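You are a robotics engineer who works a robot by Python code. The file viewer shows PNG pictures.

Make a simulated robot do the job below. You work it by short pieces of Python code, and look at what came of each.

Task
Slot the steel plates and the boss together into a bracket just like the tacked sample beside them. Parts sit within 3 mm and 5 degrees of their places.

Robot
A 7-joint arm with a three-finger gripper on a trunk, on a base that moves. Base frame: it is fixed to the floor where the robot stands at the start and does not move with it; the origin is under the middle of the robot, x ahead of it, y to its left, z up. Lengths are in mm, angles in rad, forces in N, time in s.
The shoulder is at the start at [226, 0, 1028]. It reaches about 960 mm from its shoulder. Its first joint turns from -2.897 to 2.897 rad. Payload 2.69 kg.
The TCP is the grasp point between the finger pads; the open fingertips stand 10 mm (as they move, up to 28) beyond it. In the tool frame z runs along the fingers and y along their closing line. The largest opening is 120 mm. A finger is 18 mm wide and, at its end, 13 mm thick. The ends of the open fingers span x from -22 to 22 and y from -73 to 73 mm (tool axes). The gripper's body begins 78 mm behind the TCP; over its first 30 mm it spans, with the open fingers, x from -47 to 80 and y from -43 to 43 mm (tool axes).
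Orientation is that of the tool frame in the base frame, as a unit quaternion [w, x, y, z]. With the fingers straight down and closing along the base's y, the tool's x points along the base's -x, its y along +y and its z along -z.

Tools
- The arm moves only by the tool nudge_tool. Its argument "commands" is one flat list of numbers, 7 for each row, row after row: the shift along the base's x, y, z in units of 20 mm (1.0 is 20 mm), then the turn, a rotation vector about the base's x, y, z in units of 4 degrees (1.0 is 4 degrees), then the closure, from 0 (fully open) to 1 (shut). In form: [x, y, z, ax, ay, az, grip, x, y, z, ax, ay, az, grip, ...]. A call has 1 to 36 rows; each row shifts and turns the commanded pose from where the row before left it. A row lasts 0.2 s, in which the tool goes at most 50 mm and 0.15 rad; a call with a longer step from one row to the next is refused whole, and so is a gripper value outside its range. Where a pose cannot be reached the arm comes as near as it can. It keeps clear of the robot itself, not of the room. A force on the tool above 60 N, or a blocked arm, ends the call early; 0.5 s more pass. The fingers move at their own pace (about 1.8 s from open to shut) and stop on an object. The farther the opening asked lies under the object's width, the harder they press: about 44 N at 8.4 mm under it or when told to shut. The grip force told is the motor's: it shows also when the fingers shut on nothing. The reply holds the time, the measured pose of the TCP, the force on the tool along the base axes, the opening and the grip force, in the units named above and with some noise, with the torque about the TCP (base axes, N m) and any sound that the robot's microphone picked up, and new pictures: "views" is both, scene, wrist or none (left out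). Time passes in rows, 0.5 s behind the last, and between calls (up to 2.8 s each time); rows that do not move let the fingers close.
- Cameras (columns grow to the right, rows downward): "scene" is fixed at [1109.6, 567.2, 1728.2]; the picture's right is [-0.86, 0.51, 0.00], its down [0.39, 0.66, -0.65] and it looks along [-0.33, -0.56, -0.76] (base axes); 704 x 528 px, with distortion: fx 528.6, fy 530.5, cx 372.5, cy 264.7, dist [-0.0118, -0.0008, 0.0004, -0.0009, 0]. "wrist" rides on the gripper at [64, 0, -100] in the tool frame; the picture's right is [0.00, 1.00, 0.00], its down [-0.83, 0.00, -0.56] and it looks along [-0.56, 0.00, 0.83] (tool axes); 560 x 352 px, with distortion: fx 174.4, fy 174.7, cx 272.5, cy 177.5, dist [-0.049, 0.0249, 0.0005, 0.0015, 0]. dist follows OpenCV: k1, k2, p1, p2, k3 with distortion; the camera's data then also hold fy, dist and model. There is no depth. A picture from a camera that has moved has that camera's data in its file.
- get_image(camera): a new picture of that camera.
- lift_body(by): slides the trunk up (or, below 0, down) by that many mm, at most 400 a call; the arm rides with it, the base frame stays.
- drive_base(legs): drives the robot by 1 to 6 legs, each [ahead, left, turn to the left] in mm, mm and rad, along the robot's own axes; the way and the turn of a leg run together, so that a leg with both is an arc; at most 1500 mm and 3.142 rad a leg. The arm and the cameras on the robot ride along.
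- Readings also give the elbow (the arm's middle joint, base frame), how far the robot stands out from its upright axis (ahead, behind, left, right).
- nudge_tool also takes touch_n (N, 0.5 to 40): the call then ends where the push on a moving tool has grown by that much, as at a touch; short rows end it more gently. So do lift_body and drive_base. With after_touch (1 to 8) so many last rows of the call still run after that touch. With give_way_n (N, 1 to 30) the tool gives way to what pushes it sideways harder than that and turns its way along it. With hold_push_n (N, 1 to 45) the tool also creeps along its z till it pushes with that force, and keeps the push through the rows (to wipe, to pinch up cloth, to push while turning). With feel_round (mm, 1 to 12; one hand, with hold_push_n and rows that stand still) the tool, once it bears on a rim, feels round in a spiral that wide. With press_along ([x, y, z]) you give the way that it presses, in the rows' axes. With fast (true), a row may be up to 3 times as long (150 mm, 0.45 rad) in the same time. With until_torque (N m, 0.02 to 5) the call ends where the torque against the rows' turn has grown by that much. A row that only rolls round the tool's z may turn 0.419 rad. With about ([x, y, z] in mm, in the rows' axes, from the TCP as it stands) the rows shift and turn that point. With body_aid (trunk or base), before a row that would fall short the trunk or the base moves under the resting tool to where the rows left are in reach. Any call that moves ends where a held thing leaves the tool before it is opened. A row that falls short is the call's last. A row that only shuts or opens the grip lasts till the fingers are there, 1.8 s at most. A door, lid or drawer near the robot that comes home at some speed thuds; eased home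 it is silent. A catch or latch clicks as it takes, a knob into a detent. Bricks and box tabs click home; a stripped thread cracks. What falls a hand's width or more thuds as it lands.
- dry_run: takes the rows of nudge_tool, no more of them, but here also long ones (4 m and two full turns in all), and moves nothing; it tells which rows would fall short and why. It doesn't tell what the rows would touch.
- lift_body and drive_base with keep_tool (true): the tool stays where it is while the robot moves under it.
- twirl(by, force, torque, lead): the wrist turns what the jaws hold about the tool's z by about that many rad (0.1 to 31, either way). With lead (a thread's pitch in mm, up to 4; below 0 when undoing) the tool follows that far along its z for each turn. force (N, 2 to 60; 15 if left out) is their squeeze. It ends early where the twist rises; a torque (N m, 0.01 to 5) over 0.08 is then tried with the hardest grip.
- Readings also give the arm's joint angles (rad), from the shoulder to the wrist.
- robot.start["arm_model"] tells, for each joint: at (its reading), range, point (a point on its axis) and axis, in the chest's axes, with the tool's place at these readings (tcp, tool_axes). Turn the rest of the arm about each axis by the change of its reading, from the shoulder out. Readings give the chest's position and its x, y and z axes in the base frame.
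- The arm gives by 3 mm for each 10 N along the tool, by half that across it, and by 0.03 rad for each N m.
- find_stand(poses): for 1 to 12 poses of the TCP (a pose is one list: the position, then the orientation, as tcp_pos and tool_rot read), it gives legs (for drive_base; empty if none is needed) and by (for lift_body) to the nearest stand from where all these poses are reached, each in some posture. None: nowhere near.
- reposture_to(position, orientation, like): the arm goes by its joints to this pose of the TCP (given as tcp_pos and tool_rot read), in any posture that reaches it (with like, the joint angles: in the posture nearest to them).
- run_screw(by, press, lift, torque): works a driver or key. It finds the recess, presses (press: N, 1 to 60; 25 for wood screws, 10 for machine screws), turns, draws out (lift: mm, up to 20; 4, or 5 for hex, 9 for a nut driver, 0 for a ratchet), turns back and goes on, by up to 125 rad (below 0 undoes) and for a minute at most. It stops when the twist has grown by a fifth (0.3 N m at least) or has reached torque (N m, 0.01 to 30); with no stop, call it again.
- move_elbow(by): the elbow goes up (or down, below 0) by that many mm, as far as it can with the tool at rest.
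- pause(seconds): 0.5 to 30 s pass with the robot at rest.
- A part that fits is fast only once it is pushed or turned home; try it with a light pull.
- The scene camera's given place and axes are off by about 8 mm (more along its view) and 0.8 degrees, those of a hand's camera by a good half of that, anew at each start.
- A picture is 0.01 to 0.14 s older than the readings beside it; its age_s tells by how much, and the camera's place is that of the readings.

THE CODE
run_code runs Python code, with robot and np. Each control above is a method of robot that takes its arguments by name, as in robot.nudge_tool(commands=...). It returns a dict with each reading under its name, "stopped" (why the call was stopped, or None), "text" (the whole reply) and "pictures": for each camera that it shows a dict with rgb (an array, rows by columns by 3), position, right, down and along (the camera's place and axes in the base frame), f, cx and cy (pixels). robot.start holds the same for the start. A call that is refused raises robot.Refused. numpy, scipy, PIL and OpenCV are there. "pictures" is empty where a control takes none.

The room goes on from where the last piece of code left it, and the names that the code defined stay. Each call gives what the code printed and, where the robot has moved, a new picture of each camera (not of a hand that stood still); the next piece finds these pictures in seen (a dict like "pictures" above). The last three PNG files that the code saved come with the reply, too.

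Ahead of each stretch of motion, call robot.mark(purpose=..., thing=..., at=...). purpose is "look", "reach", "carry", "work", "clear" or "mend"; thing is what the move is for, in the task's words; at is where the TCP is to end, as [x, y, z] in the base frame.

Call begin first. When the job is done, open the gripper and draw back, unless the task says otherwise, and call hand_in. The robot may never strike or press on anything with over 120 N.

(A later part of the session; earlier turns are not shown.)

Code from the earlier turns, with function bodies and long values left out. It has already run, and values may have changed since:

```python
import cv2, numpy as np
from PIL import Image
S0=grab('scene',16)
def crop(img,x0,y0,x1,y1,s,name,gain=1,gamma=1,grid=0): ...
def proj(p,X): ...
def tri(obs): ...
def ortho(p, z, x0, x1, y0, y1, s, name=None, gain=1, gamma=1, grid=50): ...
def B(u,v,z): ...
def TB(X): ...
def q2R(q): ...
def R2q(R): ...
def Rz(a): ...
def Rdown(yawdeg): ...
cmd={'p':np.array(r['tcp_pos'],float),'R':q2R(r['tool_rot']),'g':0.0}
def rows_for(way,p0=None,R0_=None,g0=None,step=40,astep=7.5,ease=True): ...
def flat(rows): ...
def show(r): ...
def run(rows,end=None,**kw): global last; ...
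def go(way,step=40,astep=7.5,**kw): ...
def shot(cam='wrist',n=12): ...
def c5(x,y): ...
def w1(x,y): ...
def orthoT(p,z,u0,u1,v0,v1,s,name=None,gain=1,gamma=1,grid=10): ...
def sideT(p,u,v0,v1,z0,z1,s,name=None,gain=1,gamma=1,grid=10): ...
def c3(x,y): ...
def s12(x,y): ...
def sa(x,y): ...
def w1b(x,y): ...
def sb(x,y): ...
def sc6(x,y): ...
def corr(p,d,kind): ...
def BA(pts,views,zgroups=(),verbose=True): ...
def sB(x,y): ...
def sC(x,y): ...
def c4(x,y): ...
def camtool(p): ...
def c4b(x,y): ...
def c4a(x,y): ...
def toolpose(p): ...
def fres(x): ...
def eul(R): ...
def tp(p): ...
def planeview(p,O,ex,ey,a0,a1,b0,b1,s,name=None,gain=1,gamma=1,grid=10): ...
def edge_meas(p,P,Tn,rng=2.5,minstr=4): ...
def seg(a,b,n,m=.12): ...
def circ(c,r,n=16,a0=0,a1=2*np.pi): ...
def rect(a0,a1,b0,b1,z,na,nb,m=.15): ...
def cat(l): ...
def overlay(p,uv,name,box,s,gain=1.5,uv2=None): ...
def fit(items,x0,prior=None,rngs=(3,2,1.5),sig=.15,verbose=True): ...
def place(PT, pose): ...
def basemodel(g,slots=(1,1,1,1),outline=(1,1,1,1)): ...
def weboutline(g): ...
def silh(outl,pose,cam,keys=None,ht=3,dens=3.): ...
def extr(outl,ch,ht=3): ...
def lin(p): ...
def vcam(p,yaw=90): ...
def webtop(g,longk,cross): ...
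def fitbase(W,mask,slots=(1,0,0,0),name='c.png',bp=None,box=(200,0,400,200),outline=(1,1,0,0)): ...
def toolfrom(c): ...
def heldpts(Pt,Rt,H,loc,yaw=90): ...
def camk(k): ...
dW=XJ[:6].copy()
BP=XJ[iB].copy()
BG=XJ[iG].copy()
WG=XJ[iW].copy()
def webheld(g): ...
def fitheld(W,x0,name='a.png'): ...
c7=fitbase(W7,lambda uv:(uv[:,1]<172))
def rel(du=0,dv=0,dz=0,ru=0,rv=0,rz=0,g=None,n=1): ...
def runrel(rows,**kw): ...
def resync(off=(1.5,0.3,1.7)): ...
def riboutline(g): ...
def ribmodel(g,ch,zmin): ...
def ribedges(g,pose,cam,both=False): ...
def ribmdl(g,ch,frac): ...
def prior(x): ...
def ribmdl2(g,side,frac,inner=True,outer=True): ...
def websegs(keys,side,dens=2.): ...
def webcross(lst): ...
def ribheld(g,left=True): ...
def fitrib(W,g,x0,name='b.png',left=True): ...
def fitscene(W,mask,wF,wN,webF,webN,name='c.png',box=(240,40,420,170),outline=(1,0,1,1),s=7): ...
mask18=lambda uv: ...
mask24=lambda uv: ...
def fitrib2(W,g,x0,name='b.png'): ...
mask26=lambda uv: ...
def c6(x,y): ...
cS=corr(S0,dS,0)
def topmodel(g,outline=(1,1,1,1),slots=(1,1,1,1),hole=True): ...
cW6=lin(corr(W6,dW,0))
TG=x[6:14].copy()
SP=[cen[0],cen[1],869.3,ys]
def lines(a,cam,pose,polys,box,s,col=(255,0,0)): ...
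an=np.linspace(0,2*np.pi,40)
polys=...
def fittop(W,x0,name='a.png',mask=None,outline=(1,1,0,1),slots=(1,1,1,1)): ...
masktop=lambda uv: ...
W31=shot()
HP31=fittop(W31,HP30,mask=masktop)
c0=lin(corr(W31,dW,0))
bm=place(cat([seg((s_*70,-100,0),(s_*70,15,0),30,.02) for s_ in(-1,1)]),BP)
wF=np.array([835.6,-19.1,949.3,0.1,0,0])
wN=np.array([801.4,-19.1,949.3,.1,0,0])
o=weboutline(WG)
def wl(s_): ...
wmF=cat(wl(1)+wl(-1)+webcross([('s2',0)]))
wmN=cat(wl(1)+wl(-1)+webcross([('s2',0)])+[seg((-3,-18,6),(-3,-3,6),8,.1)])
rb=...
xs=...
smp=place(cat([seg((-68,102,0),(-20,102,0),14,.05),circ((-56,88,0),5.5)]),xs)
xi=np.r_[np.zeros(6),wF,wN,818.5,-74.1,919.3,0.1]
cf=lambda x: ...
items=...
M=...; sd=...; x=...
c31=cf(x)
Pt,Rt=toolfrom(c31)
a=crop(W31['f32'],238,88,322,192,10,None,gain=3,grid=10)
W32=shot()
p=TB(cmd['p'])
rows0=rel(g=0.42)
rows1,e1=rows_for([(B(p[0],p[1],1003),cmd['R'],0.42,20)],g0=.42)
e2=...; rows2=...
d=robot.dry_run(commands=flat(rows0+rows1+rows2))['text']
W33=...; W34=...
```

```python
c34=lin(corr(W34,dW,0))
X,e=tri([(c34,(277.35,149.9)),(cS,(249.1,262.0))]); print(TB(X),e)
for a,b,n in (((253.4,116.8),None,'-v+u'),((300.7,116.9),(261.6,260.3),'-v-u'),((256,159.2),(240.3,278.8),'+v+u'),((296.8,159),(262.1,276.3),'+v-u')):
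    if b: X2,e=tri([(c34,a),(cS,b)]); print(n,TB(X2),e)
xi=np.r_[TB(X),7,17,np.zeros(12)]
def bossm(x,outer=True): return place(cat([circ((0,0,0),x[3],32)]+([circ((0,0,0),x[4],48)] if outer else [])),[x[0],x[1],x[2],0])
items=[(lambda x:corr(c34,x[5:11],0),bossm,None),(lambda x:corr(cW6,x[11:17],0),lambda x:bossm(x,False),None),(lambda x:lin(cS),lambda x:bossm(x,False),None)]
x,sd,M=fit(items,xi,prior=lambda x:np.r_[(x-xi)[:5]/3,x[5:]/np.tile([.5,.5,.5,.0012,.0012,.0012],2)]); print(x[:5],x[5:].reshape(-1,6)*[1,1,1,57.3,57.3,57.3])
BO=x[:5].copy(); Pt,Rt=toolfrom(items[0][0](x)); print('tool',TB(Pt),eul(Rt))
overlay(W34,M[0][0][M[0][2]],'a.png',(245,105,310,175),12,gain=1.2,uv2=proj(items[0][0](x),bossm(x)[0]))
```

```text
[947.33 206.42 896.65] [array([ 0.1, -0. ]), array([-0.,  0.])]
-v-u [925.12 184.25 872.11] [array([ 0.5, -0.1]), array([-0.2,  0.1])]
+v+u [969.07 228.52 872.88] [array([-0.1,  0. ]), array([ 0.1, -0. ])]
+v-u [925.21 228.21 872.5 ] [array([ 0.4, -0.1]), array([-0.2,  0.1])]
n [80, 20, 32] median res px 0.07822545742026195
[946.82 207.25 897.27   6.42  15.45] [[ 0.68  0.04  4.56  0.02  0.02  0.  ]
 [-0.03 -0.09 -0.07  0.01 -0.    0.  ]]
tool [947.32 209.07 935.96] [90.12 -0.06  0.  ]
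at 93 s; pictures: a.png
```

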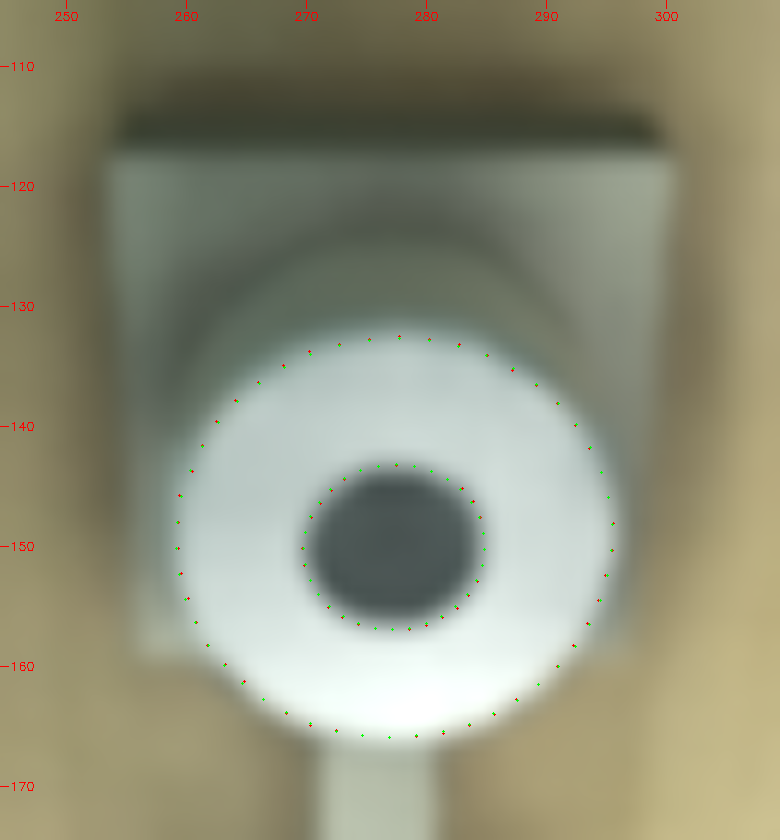

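```python
rows=rel(-0.6,0,-17,g=0.62)+rel(0,0,-18.7,g=0.62,n=2)+rel(g=0.9)
r=runrel(rows)
W35=shot(); print(tp(W35))
def fitboss(W,x0,name='a.png',rb=6.6,ro=15.9):
    vc=vcam(W); mdl=cat([circ((0,0,0),rb,32),circ((0,0,0),ro,16,np.radians(235),np.radians(305)),circ((0,0,0),ro,16,np.radians(55),np.radians(125))])
    x,sd,M=fit([(lambda x:vc,lambda x:place(mdl,np.r_[x,0]),None)],x0,prior=lambda x:(x-x0)/[2,2,1],rngs=(3,2,1.5))
    print('boss held',x,sd)
    overlay(W,M[0][0][M[0][2]],name,(225,110,330,220),8,gain=1.3,uv2=proj(vc,place(mdl,np.r_[x,0])[0]))
    return x
xi=np.array([6.5,16]); 
x,sd,M=fit([(lambda x:c34,lambda x:place(cat([circ((0,0,0),x[0],32),circ((0,0,0),x[1],48)]),[x[2],x[3],896.65,0]),None)],np.array([6.5,16,947.3,206.4])); print(x); RB,RO=x[:2]
HB35=fitboss(W35,np.array([0,0,-7.2]),rb=RB,ro=RO)
```

```text
t 95.3 stop None tcp(uvz) [947.09 206.58 904.6 ] yaw/pitch/roll [89.74  0.   -0.  ] F(uvz) [ 1.3  -0.03  0.4 ] M [-0.03 -0.01  0.  ] w 32.9 gf 41.8 q [-0.719, 1.752, 1.45, 1.676, 1.379, 1.669, 0.6]
   >> joints allow a turn about the tool's z of: [2.269, -3.665]
(array([945.64, 205.46, 905.07]), array([89.97, -0.16, -0.03]))
n [80] median res px 0.08343901836535969
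[  6.66  15.95 947.41 206.77]
n [64] median res px 0.0627328879065966
boss held [-0.61  0.74 -6.67] [0.03 0.1  0.16]
at 95 s; pictures: scene, wrist, a.png
```

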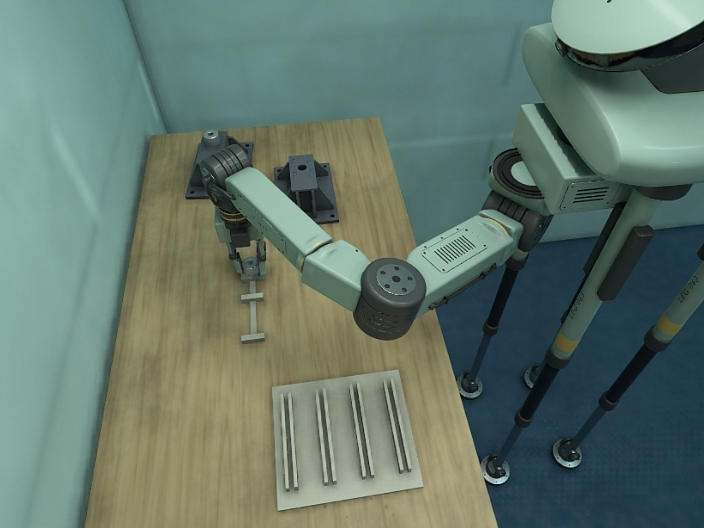

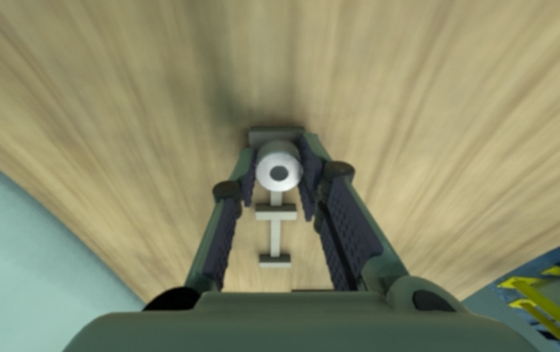

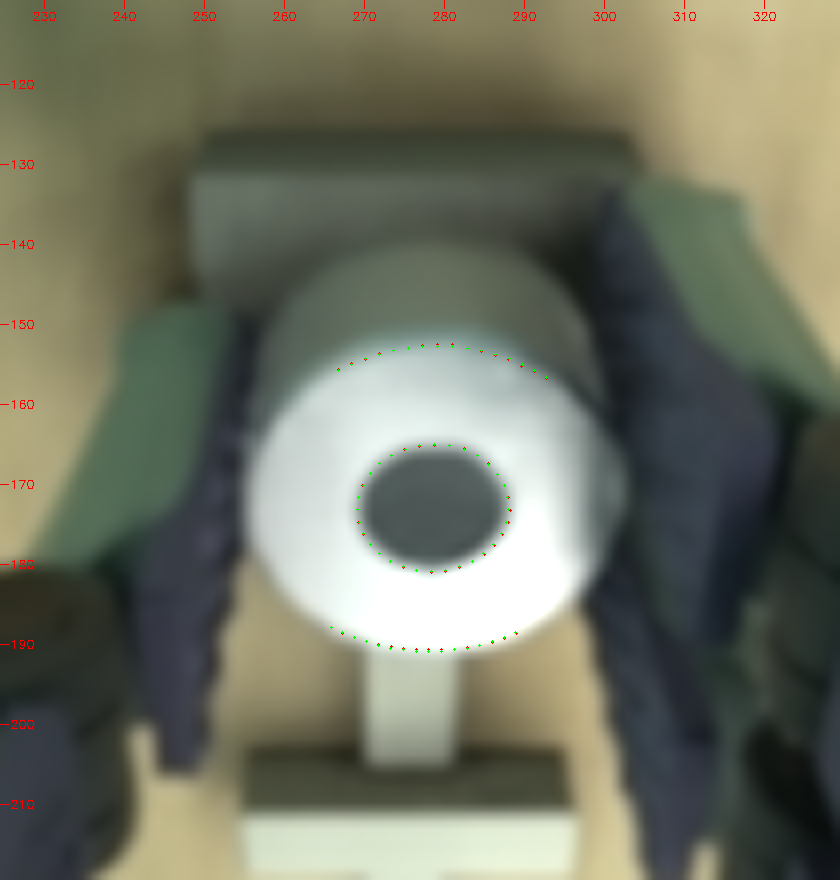

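```python
p=TB(cmd['p']); print(p,eul(cmd['R'])); Rk=cmd['R'].copy()
way=[(B(p[0],p[1],p[2]+20),Rk,0.9,10),(B(p[0]-8,p[1]-12,960),Rk,0.9,38),(B(868,105,1018),Rk,0.9,42),(B(820,3,1020),Rk,0.9,38),(B(817,-8.5,1002),Rk,0.9,12)]
rows,end=rows_for(way); print(len(rows),robot.dry_run(commands=flat(rows))['text'])
robot.mark(purpose="carry",thing="boss into the top plate's hole",at=list(B(818.8,-7,987)))
r=run(rows,end)
W36=shot(); print(tp(W36))
HB36=fitboss(W36,HB35,rb=RB,ro=RO)
crop(W36['f32'],205,0,355,200,6,'b.png',gain=1.8,grid=10)
```

```text
[944.9 205.5 901.3] [89.9  0.  -0. ]
13 every row is in reach
t 98.4 stop None tcp(uvz) [ 818.     -6.23 1004.5 ] yaw/pitch/roll [89.74  0.   -0.  ] F(uvz) [-1.17 -0.03 -1.5 ] M [-0.01  0.01  0.  ] w 32.9 gf 44.0 q [-0.307, 1.96, 1.353, 1.71, 1.152, 1.717, 0.099]
   >> joints allow a turn about the tool's z of: [2.967, -3.142]
(array([ 819.8 ,   -5.86, 1004.42]), array([90.12, -0.14, -0.07]))
n [56] median res px 0.20493468447305171
boss held [-0.6   0.06 -5.7 ] [0.04 0.22 0.33]
at 98 s; pictures: scene, wrist, a.png, b.png
```

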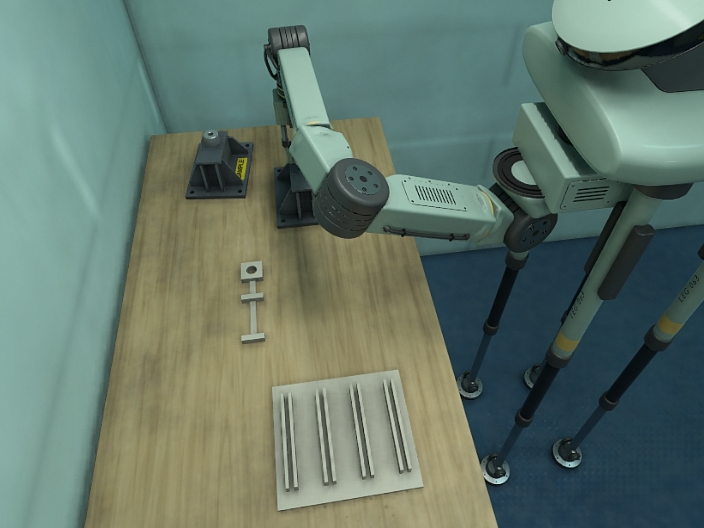

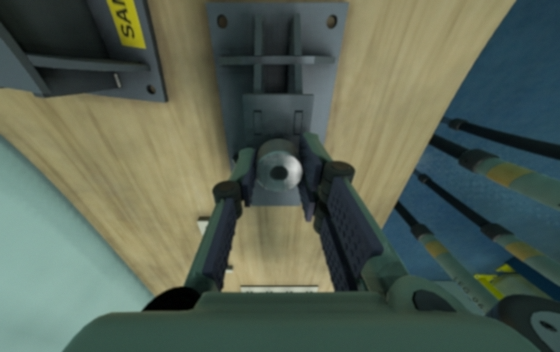

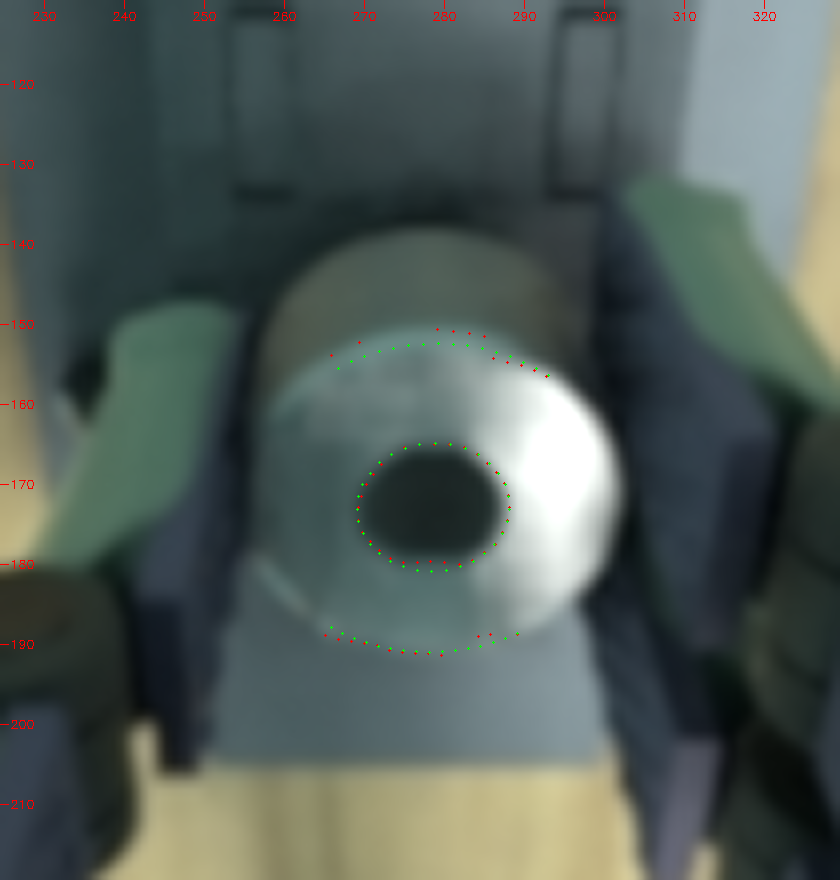

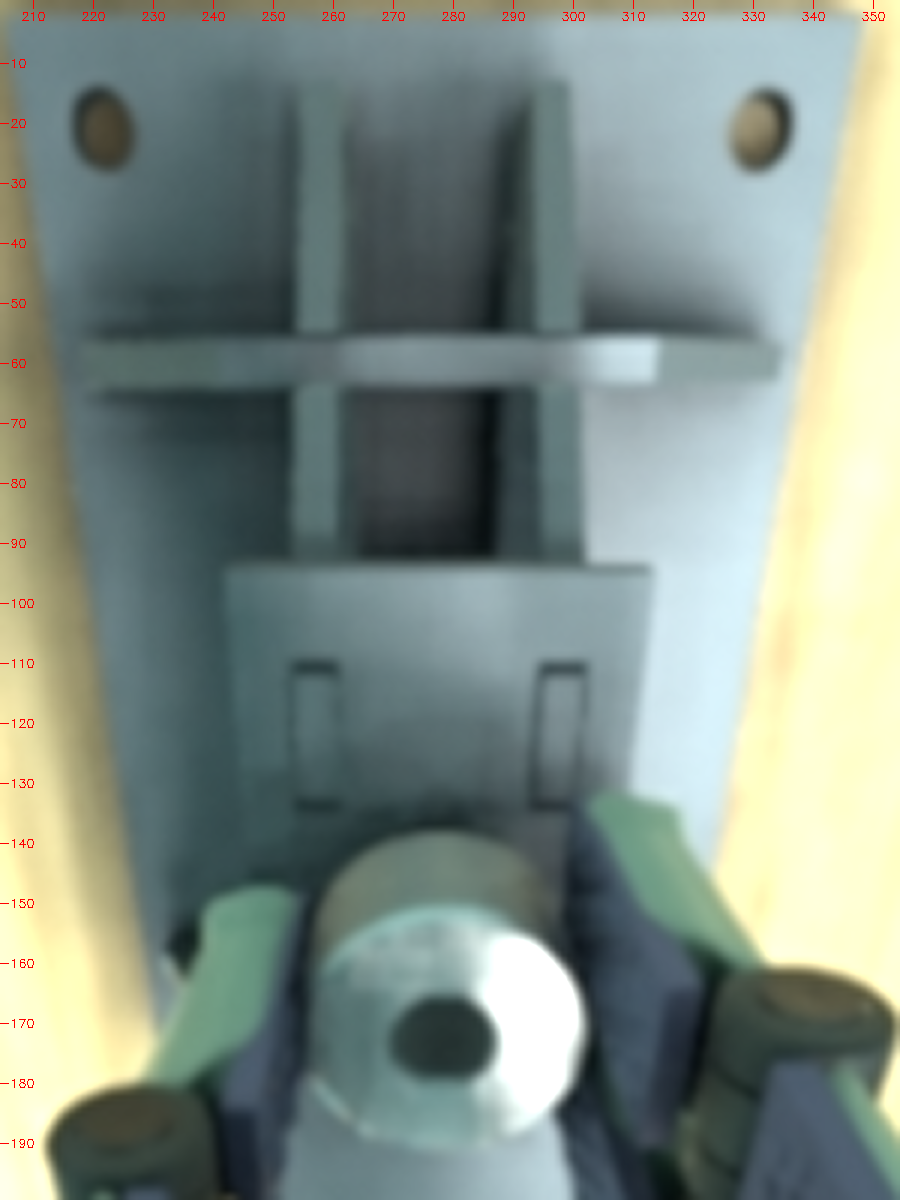

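```python
def fitasm(W,tmdl,tp0,bmask,tmask,name,prior_t=(.7,.7,.15,.4,.05,.05),box=(200,0,360,215)):
    c0=lin(corr(W,dW,0)); bm=place(basemodel(BG,(0,0,0,0),(1,1,0,0)),BP)
    xi=np.r_[np.zeros(6),tp0]; cf=lambda x:corr(c0,x[:6],0)
    items=[(cf,lambda x:bm,bmask),(cf,lambda x:place(tmdl,x[6:]),tmask)]
    x,sd,M=fit(items,xi,prior=lambda x:(x-xi)/np.r_[1.5,1.5,1.5,.002,.002,.002,prior_t],rngs=(3,2,1.5))
    print('cam',x[:3],np.degrees(x[3:6]),'top',x[6:],sd[6:8])
    overlay(W,np.vstack([m[0][m[2]] for m in M]),name,box,5,gain=1.8,uv2=np.vstack([proj(cf(x),it[1](x)[0]) for it in items]))
    return cf(x),x[6:]
tp0=np.array([818.3,-6.4,955.3,0.1,0,0])
c33,TP33=fitasm(W33,topmodel(TG,(1,1,0,1),(0,0,0,0)),tp0,lambda uv:uv[:,1]<128,None,'a.png')
c36,TP36=fitasm(W36,topmodel(TG,(1,1,0,1),(0,0,0,0),False),TP33,lambda uv:uv[:,1]<128,lambda uv:(uv[:,1]<130)|((uv[:,1]>200)&(uv[:,0]>253)&(uv[:,0]<298)),'b.png',prior_t=(.2,.2,.1,.2,.05,.05))
Pt,Rt=toolfrom(c36); print('tool',TB(Pt),eul(Rt))
print(heldpts(Pt,Rt,np.array([-0.6,0.6,-6.8,0]),[(0,0,0),(0,0,-24),(0,0,-35)]))
vc=vcam(W36)
for H in (np.array([-0.6,0.6,-6.8,0]),):
    print(proj(vc,place((np.array([(0,-17,-24.),(0,-17,-23),(0,-17,-1),(0,17,-1),(0,16,0)]),np.zeros((5,3))),H)[0]))
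print(lin(W36)['f32'][133:144,274:282].mean((1,2)), lin(W35)['f32'][133:144,274:282].mean((1,2)))
```

```text
n [49, 104] median res px 0.10451892972013466
cam [ 1.67  0.19 -0.21] [-0.02  0.05 -0.06] top [818.1   -6.44 954.76  -0.04  -0.02  -0.01] [0.21 0.15]
n [70, 25] median res px 0.07984481548013918
cam [1.45 1.16 0.7 ] [ 0.45 -0.04  0.01] top [818.17  -6.53 954.7    0.08  -0.02  -0.02] [0.16 0.16]
tool [ 818.42   -5.28 1003.98] [90.09 -0.16 -0.52]
[[817.84  -4.74 997.17]
 [817.91  -4.96 973.17]
 [817.94  -5.06 962.17]]
[[278.09 137.38]
 [278.13 137.87]
 [279.18 150.36]
 [278.04 190.94]
 [278.11 190.73]]
[ 6.56  4.99  3.95  2.98  2.79  8.16 18.65 24.32 25.76 26.43 27.02] [29.75 28.66 26.34 24.02 22.39 21.42 22.2  26.46 32.12 35.86 37.63]
at 98 s; pictures: a.png, b.png
```

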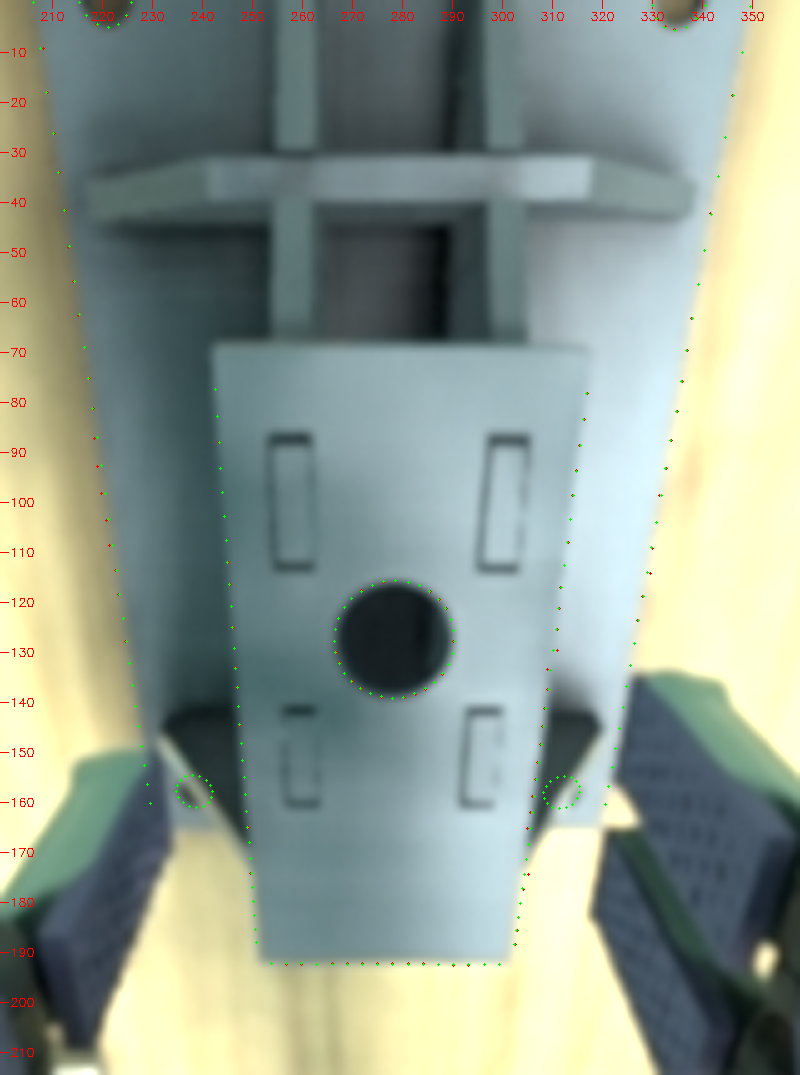

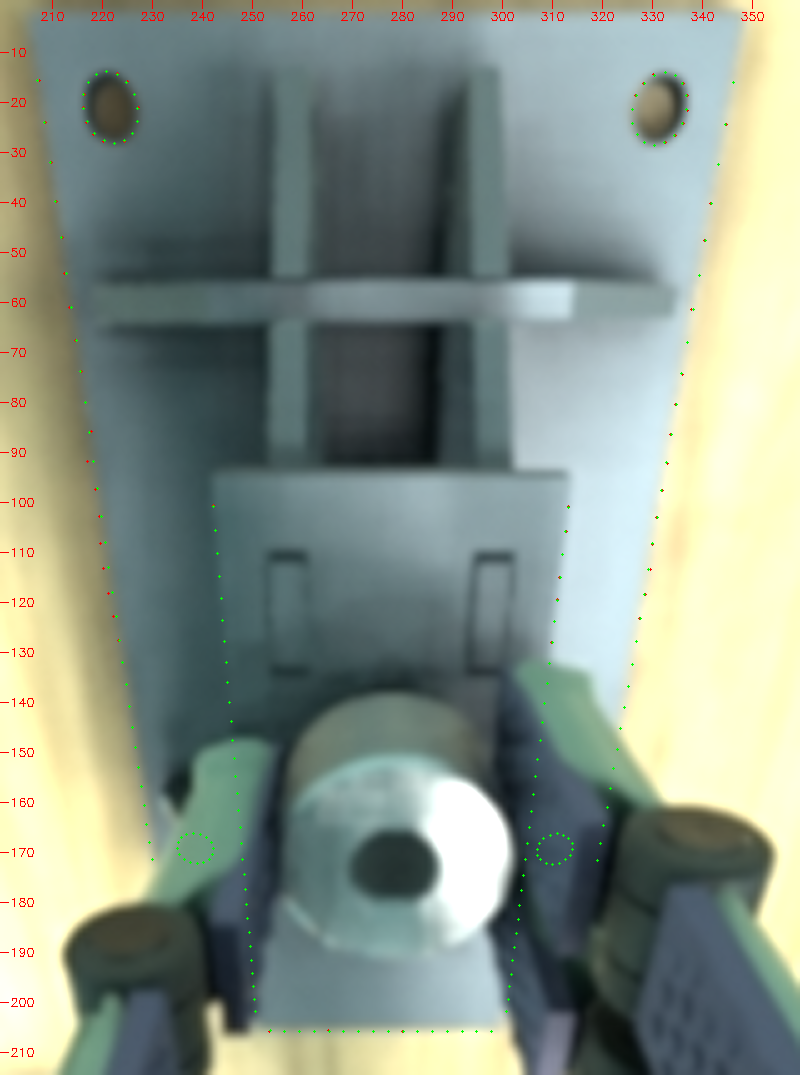

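```python
r=runrel(rel(0.3,-1.5,-3)+rel(dz=-18.2,n=13),touch_n=6)
W37=shot(); print(tp(W37))
HB37=fitboss(W37,HB35,rb=RB,ro=RO)
c37,TP37=fitasm(W37,topmodel(TG,(1,1,0,1),(0,0,0,0),False),TP33,lambda uv:uv[:,1]<128,lambda uv:(uv[:,1]<130)|((uv[:,1]>200)&(uv[:,0]>253)&(uv[:,0]<298)),'b.png',prior_t=(.2,.2,.1,.2,.05,.05))
Pt,Rt=toolfrom(c37); print('tool',TB(Pt),eul(Rt))
print(heldpts(Pt,Rt,np.array([-0.6,0.6,-6.8,0]),[(0,0,0),(0,0,-24),(0,0,-35)]))
```

```text
t 101.6 stop None tcp(uvz) [818.79  -7.97 986.2 ] yaw/pitch/roll [89.74  0.09  0.06] F(uvz) [-0.87  3.31  4.1 ] M [ 0.05  0.03 -0.02] w 32.9 gf 43.5 q [-0.305, 1.937, 1.381, 1.731, 1.176, 1.691, 0.093]
   >> joints allow a turn about the tool's z of: [2.967, -3.142]
(array([821.32,  -7.5 , 987.01]), array([90.03, -0.02,  0.1 ]))
n [58] median res px 0.14955035533329197
boss held [-0.6  0.1 -5.7] [0.04 0.17 0.25]
n [65, 19] median res px 0.08180613296084253
cam [ 1.73 -0.52  0.86] [ 0.01 -0.09 -0.09] top [818.88  -6.28 954.78   0.1   -0.01  -0.01] [0.31 0.18]
tool [819.78  -7.47 986.  ] [90.05 -0.15  0.09]
[[819.2   -6.86 979.2 ]
 [819.26  -6.82 955.2 ]
 [819.29  -6.8  944.2 ]]
at 102 s; pictures: scene, wrist, a.png, b.png
```

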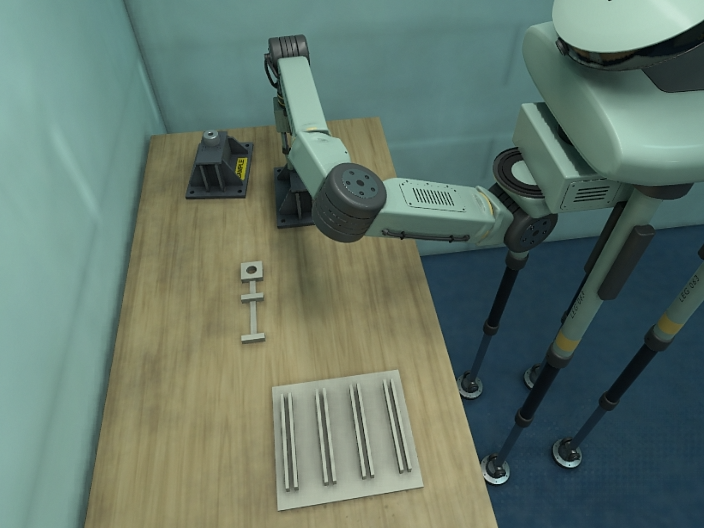

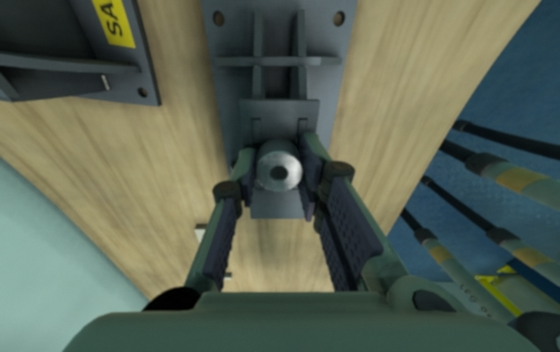

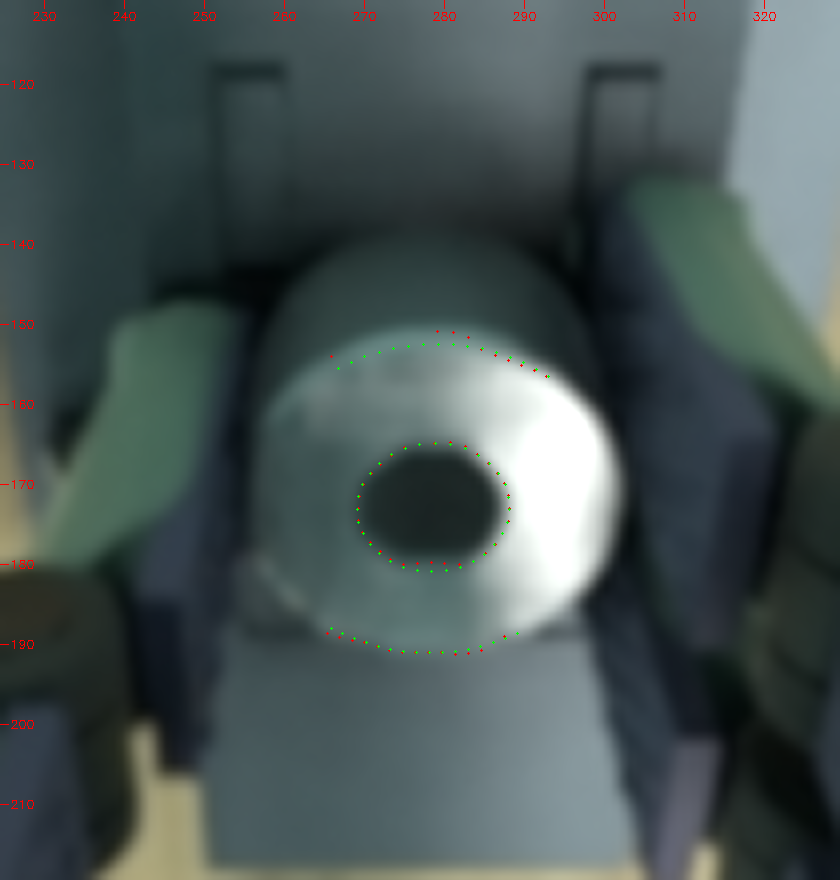

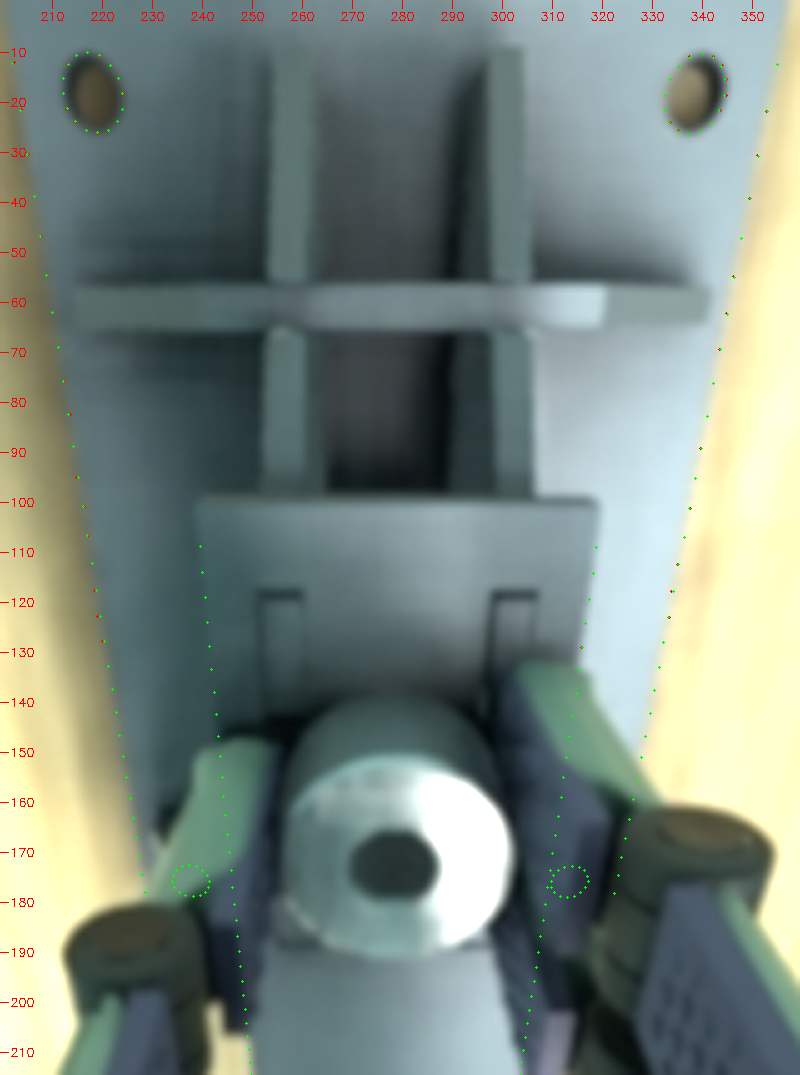

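```python
p=TB(cmd['p']); print(p)
rows0=rel(g=0.58)
rows1,e1=rows_for([(B(p[0],p[1],1032),cmd['R'],0.45,25),(B(785,-8,1065),cmd['R'],0,45),(B(670,-10,1070),Rdown(60),0,40)],g0=.58)
d=robot.dry_run(commands=flat(rows0+rows1))['text']; print(d)
if d.startswith('every'):
    robot.mark(purpose="clear",thing="finished bracket",at=list(e1[0]))
    r=run(rows0+rows1,e1)
    W38=shot(); S38=shot('scene',16)
    crop(S38['f32'],180,120,350,235,7,'a.png',gain=1.8,grid=10)
    polys2=polys+[np.c_[16*np.cos(an),12.5+16*np.sin(an),110+0*an]]
    box=np.array([180,120,350,235]); a=crop(S38['f32'],*box,7,None,gain=1.8); lines(a,cS,SP,polys2,box,7); lines(a,cS,BP,polys2,box,7); Image.fromarray(a).save('b.png')
    crop(W38['f32'],100,60,260,220,6,'c.png',gain=1.8,grid=10)
```

```text
[817.3 -10.  980.8]
every row is in reach
t 105.3 stop None tcp(uvz) [ 674.42  -10.34 1073.7 ] yaw/pitch/roll [60.29 -0.47 -0.2 ] F(uvz) [-0.06 -0.13  0.3 ] M [-0.02 -0.02  0.01] w 119.5 gf 0.0 q [-0.269, 2.03, 1.084, 1.93, 0.962, 1.812, 0.243]
   >> joints allow a turn about the tool's z of: [2.793, -3.316]
at 105 s; pictures: scene, wrist, a.png, b.png, c.png
```

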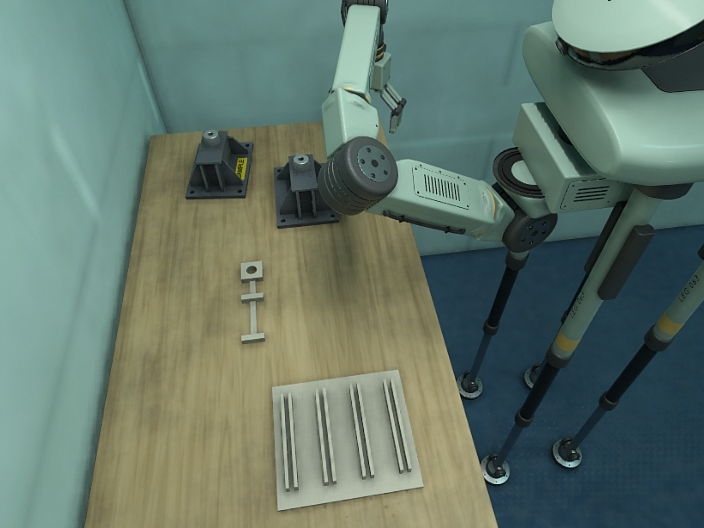

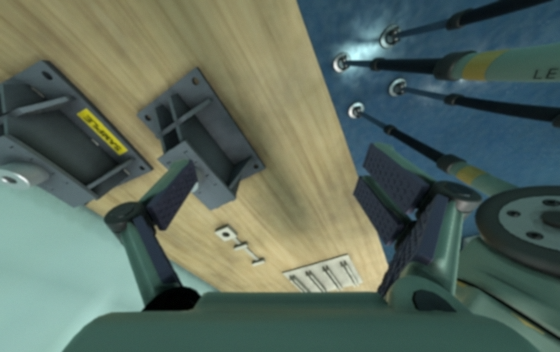

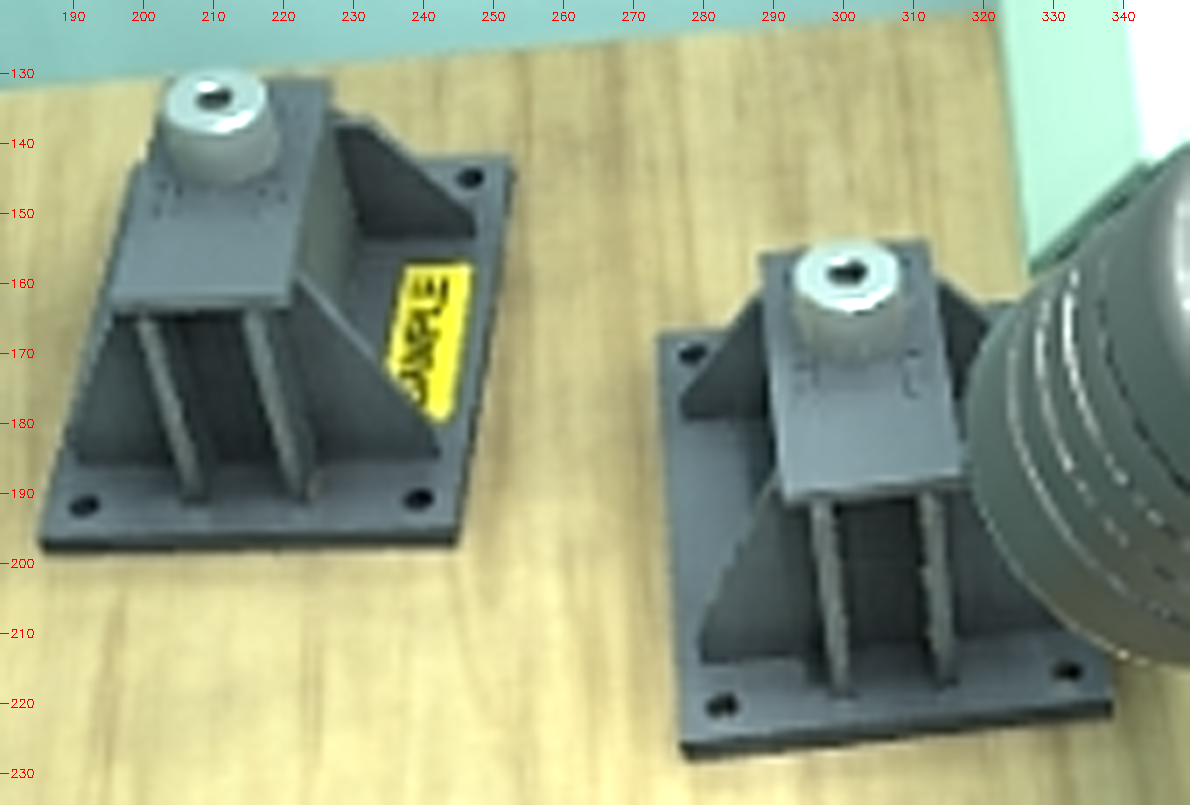

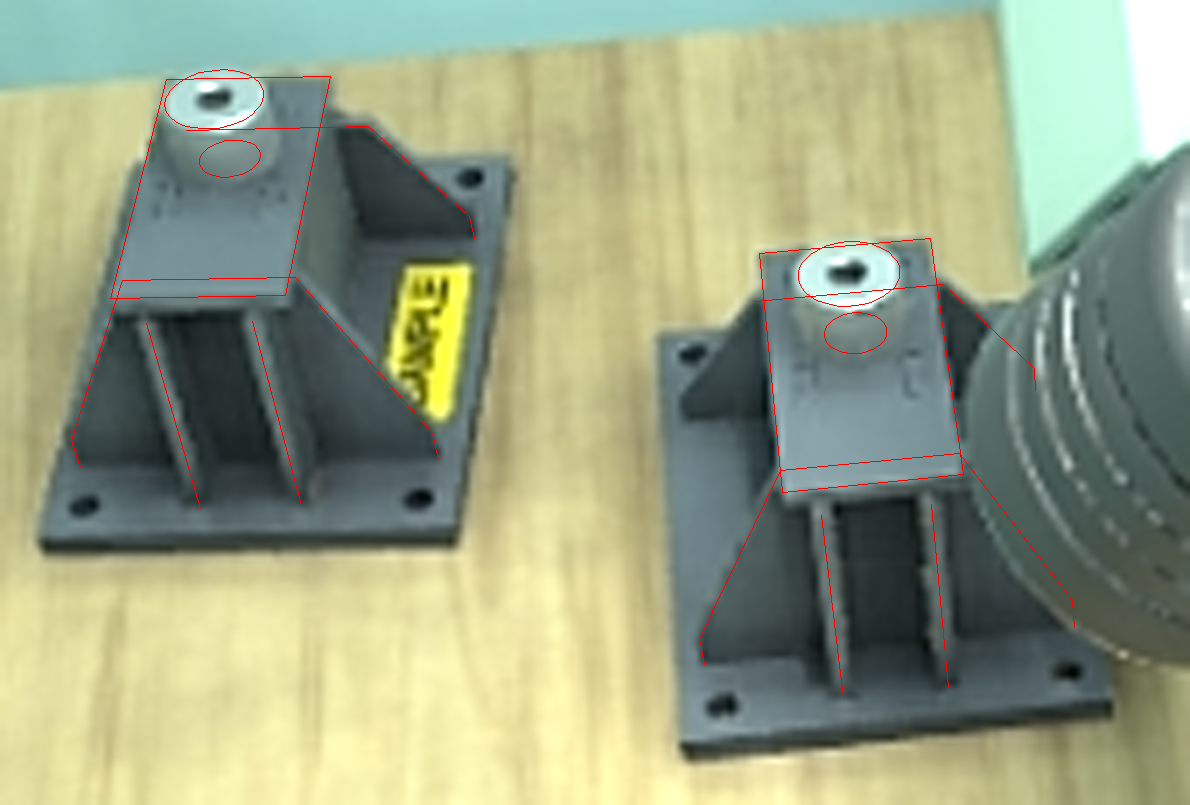

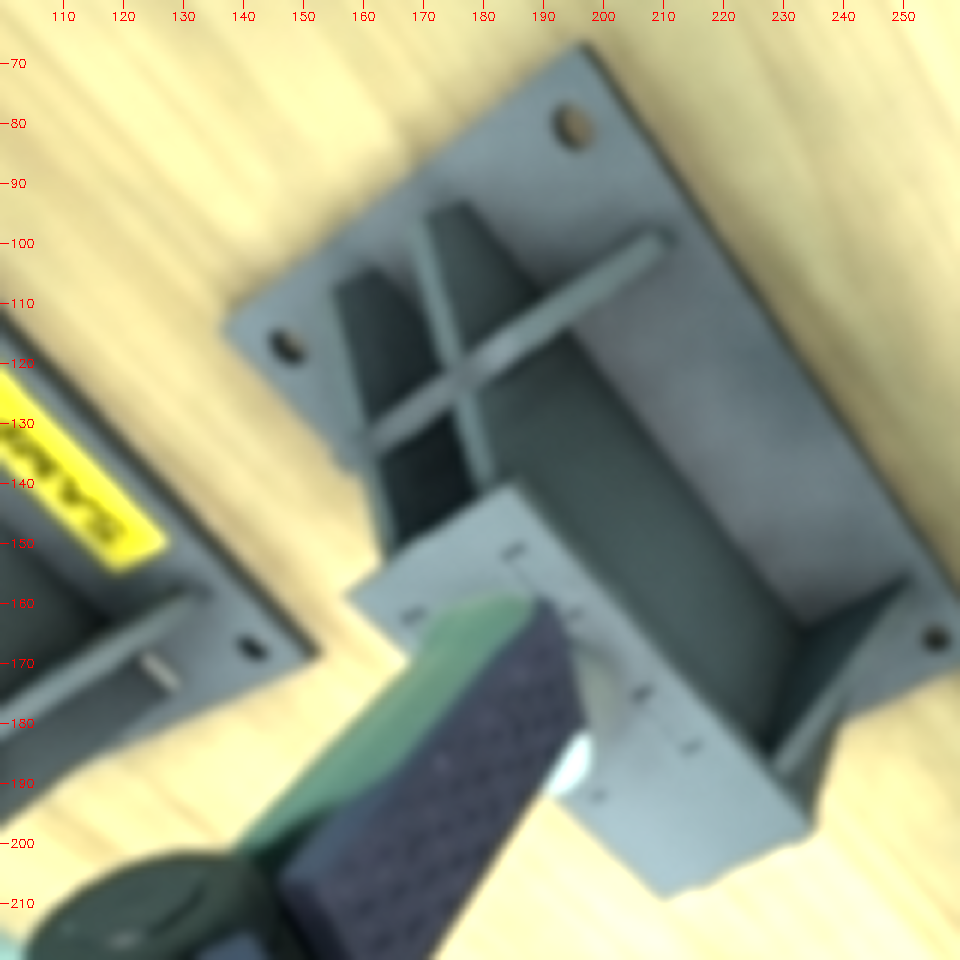

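Request:
hand_in()

```text
Handed in.
```

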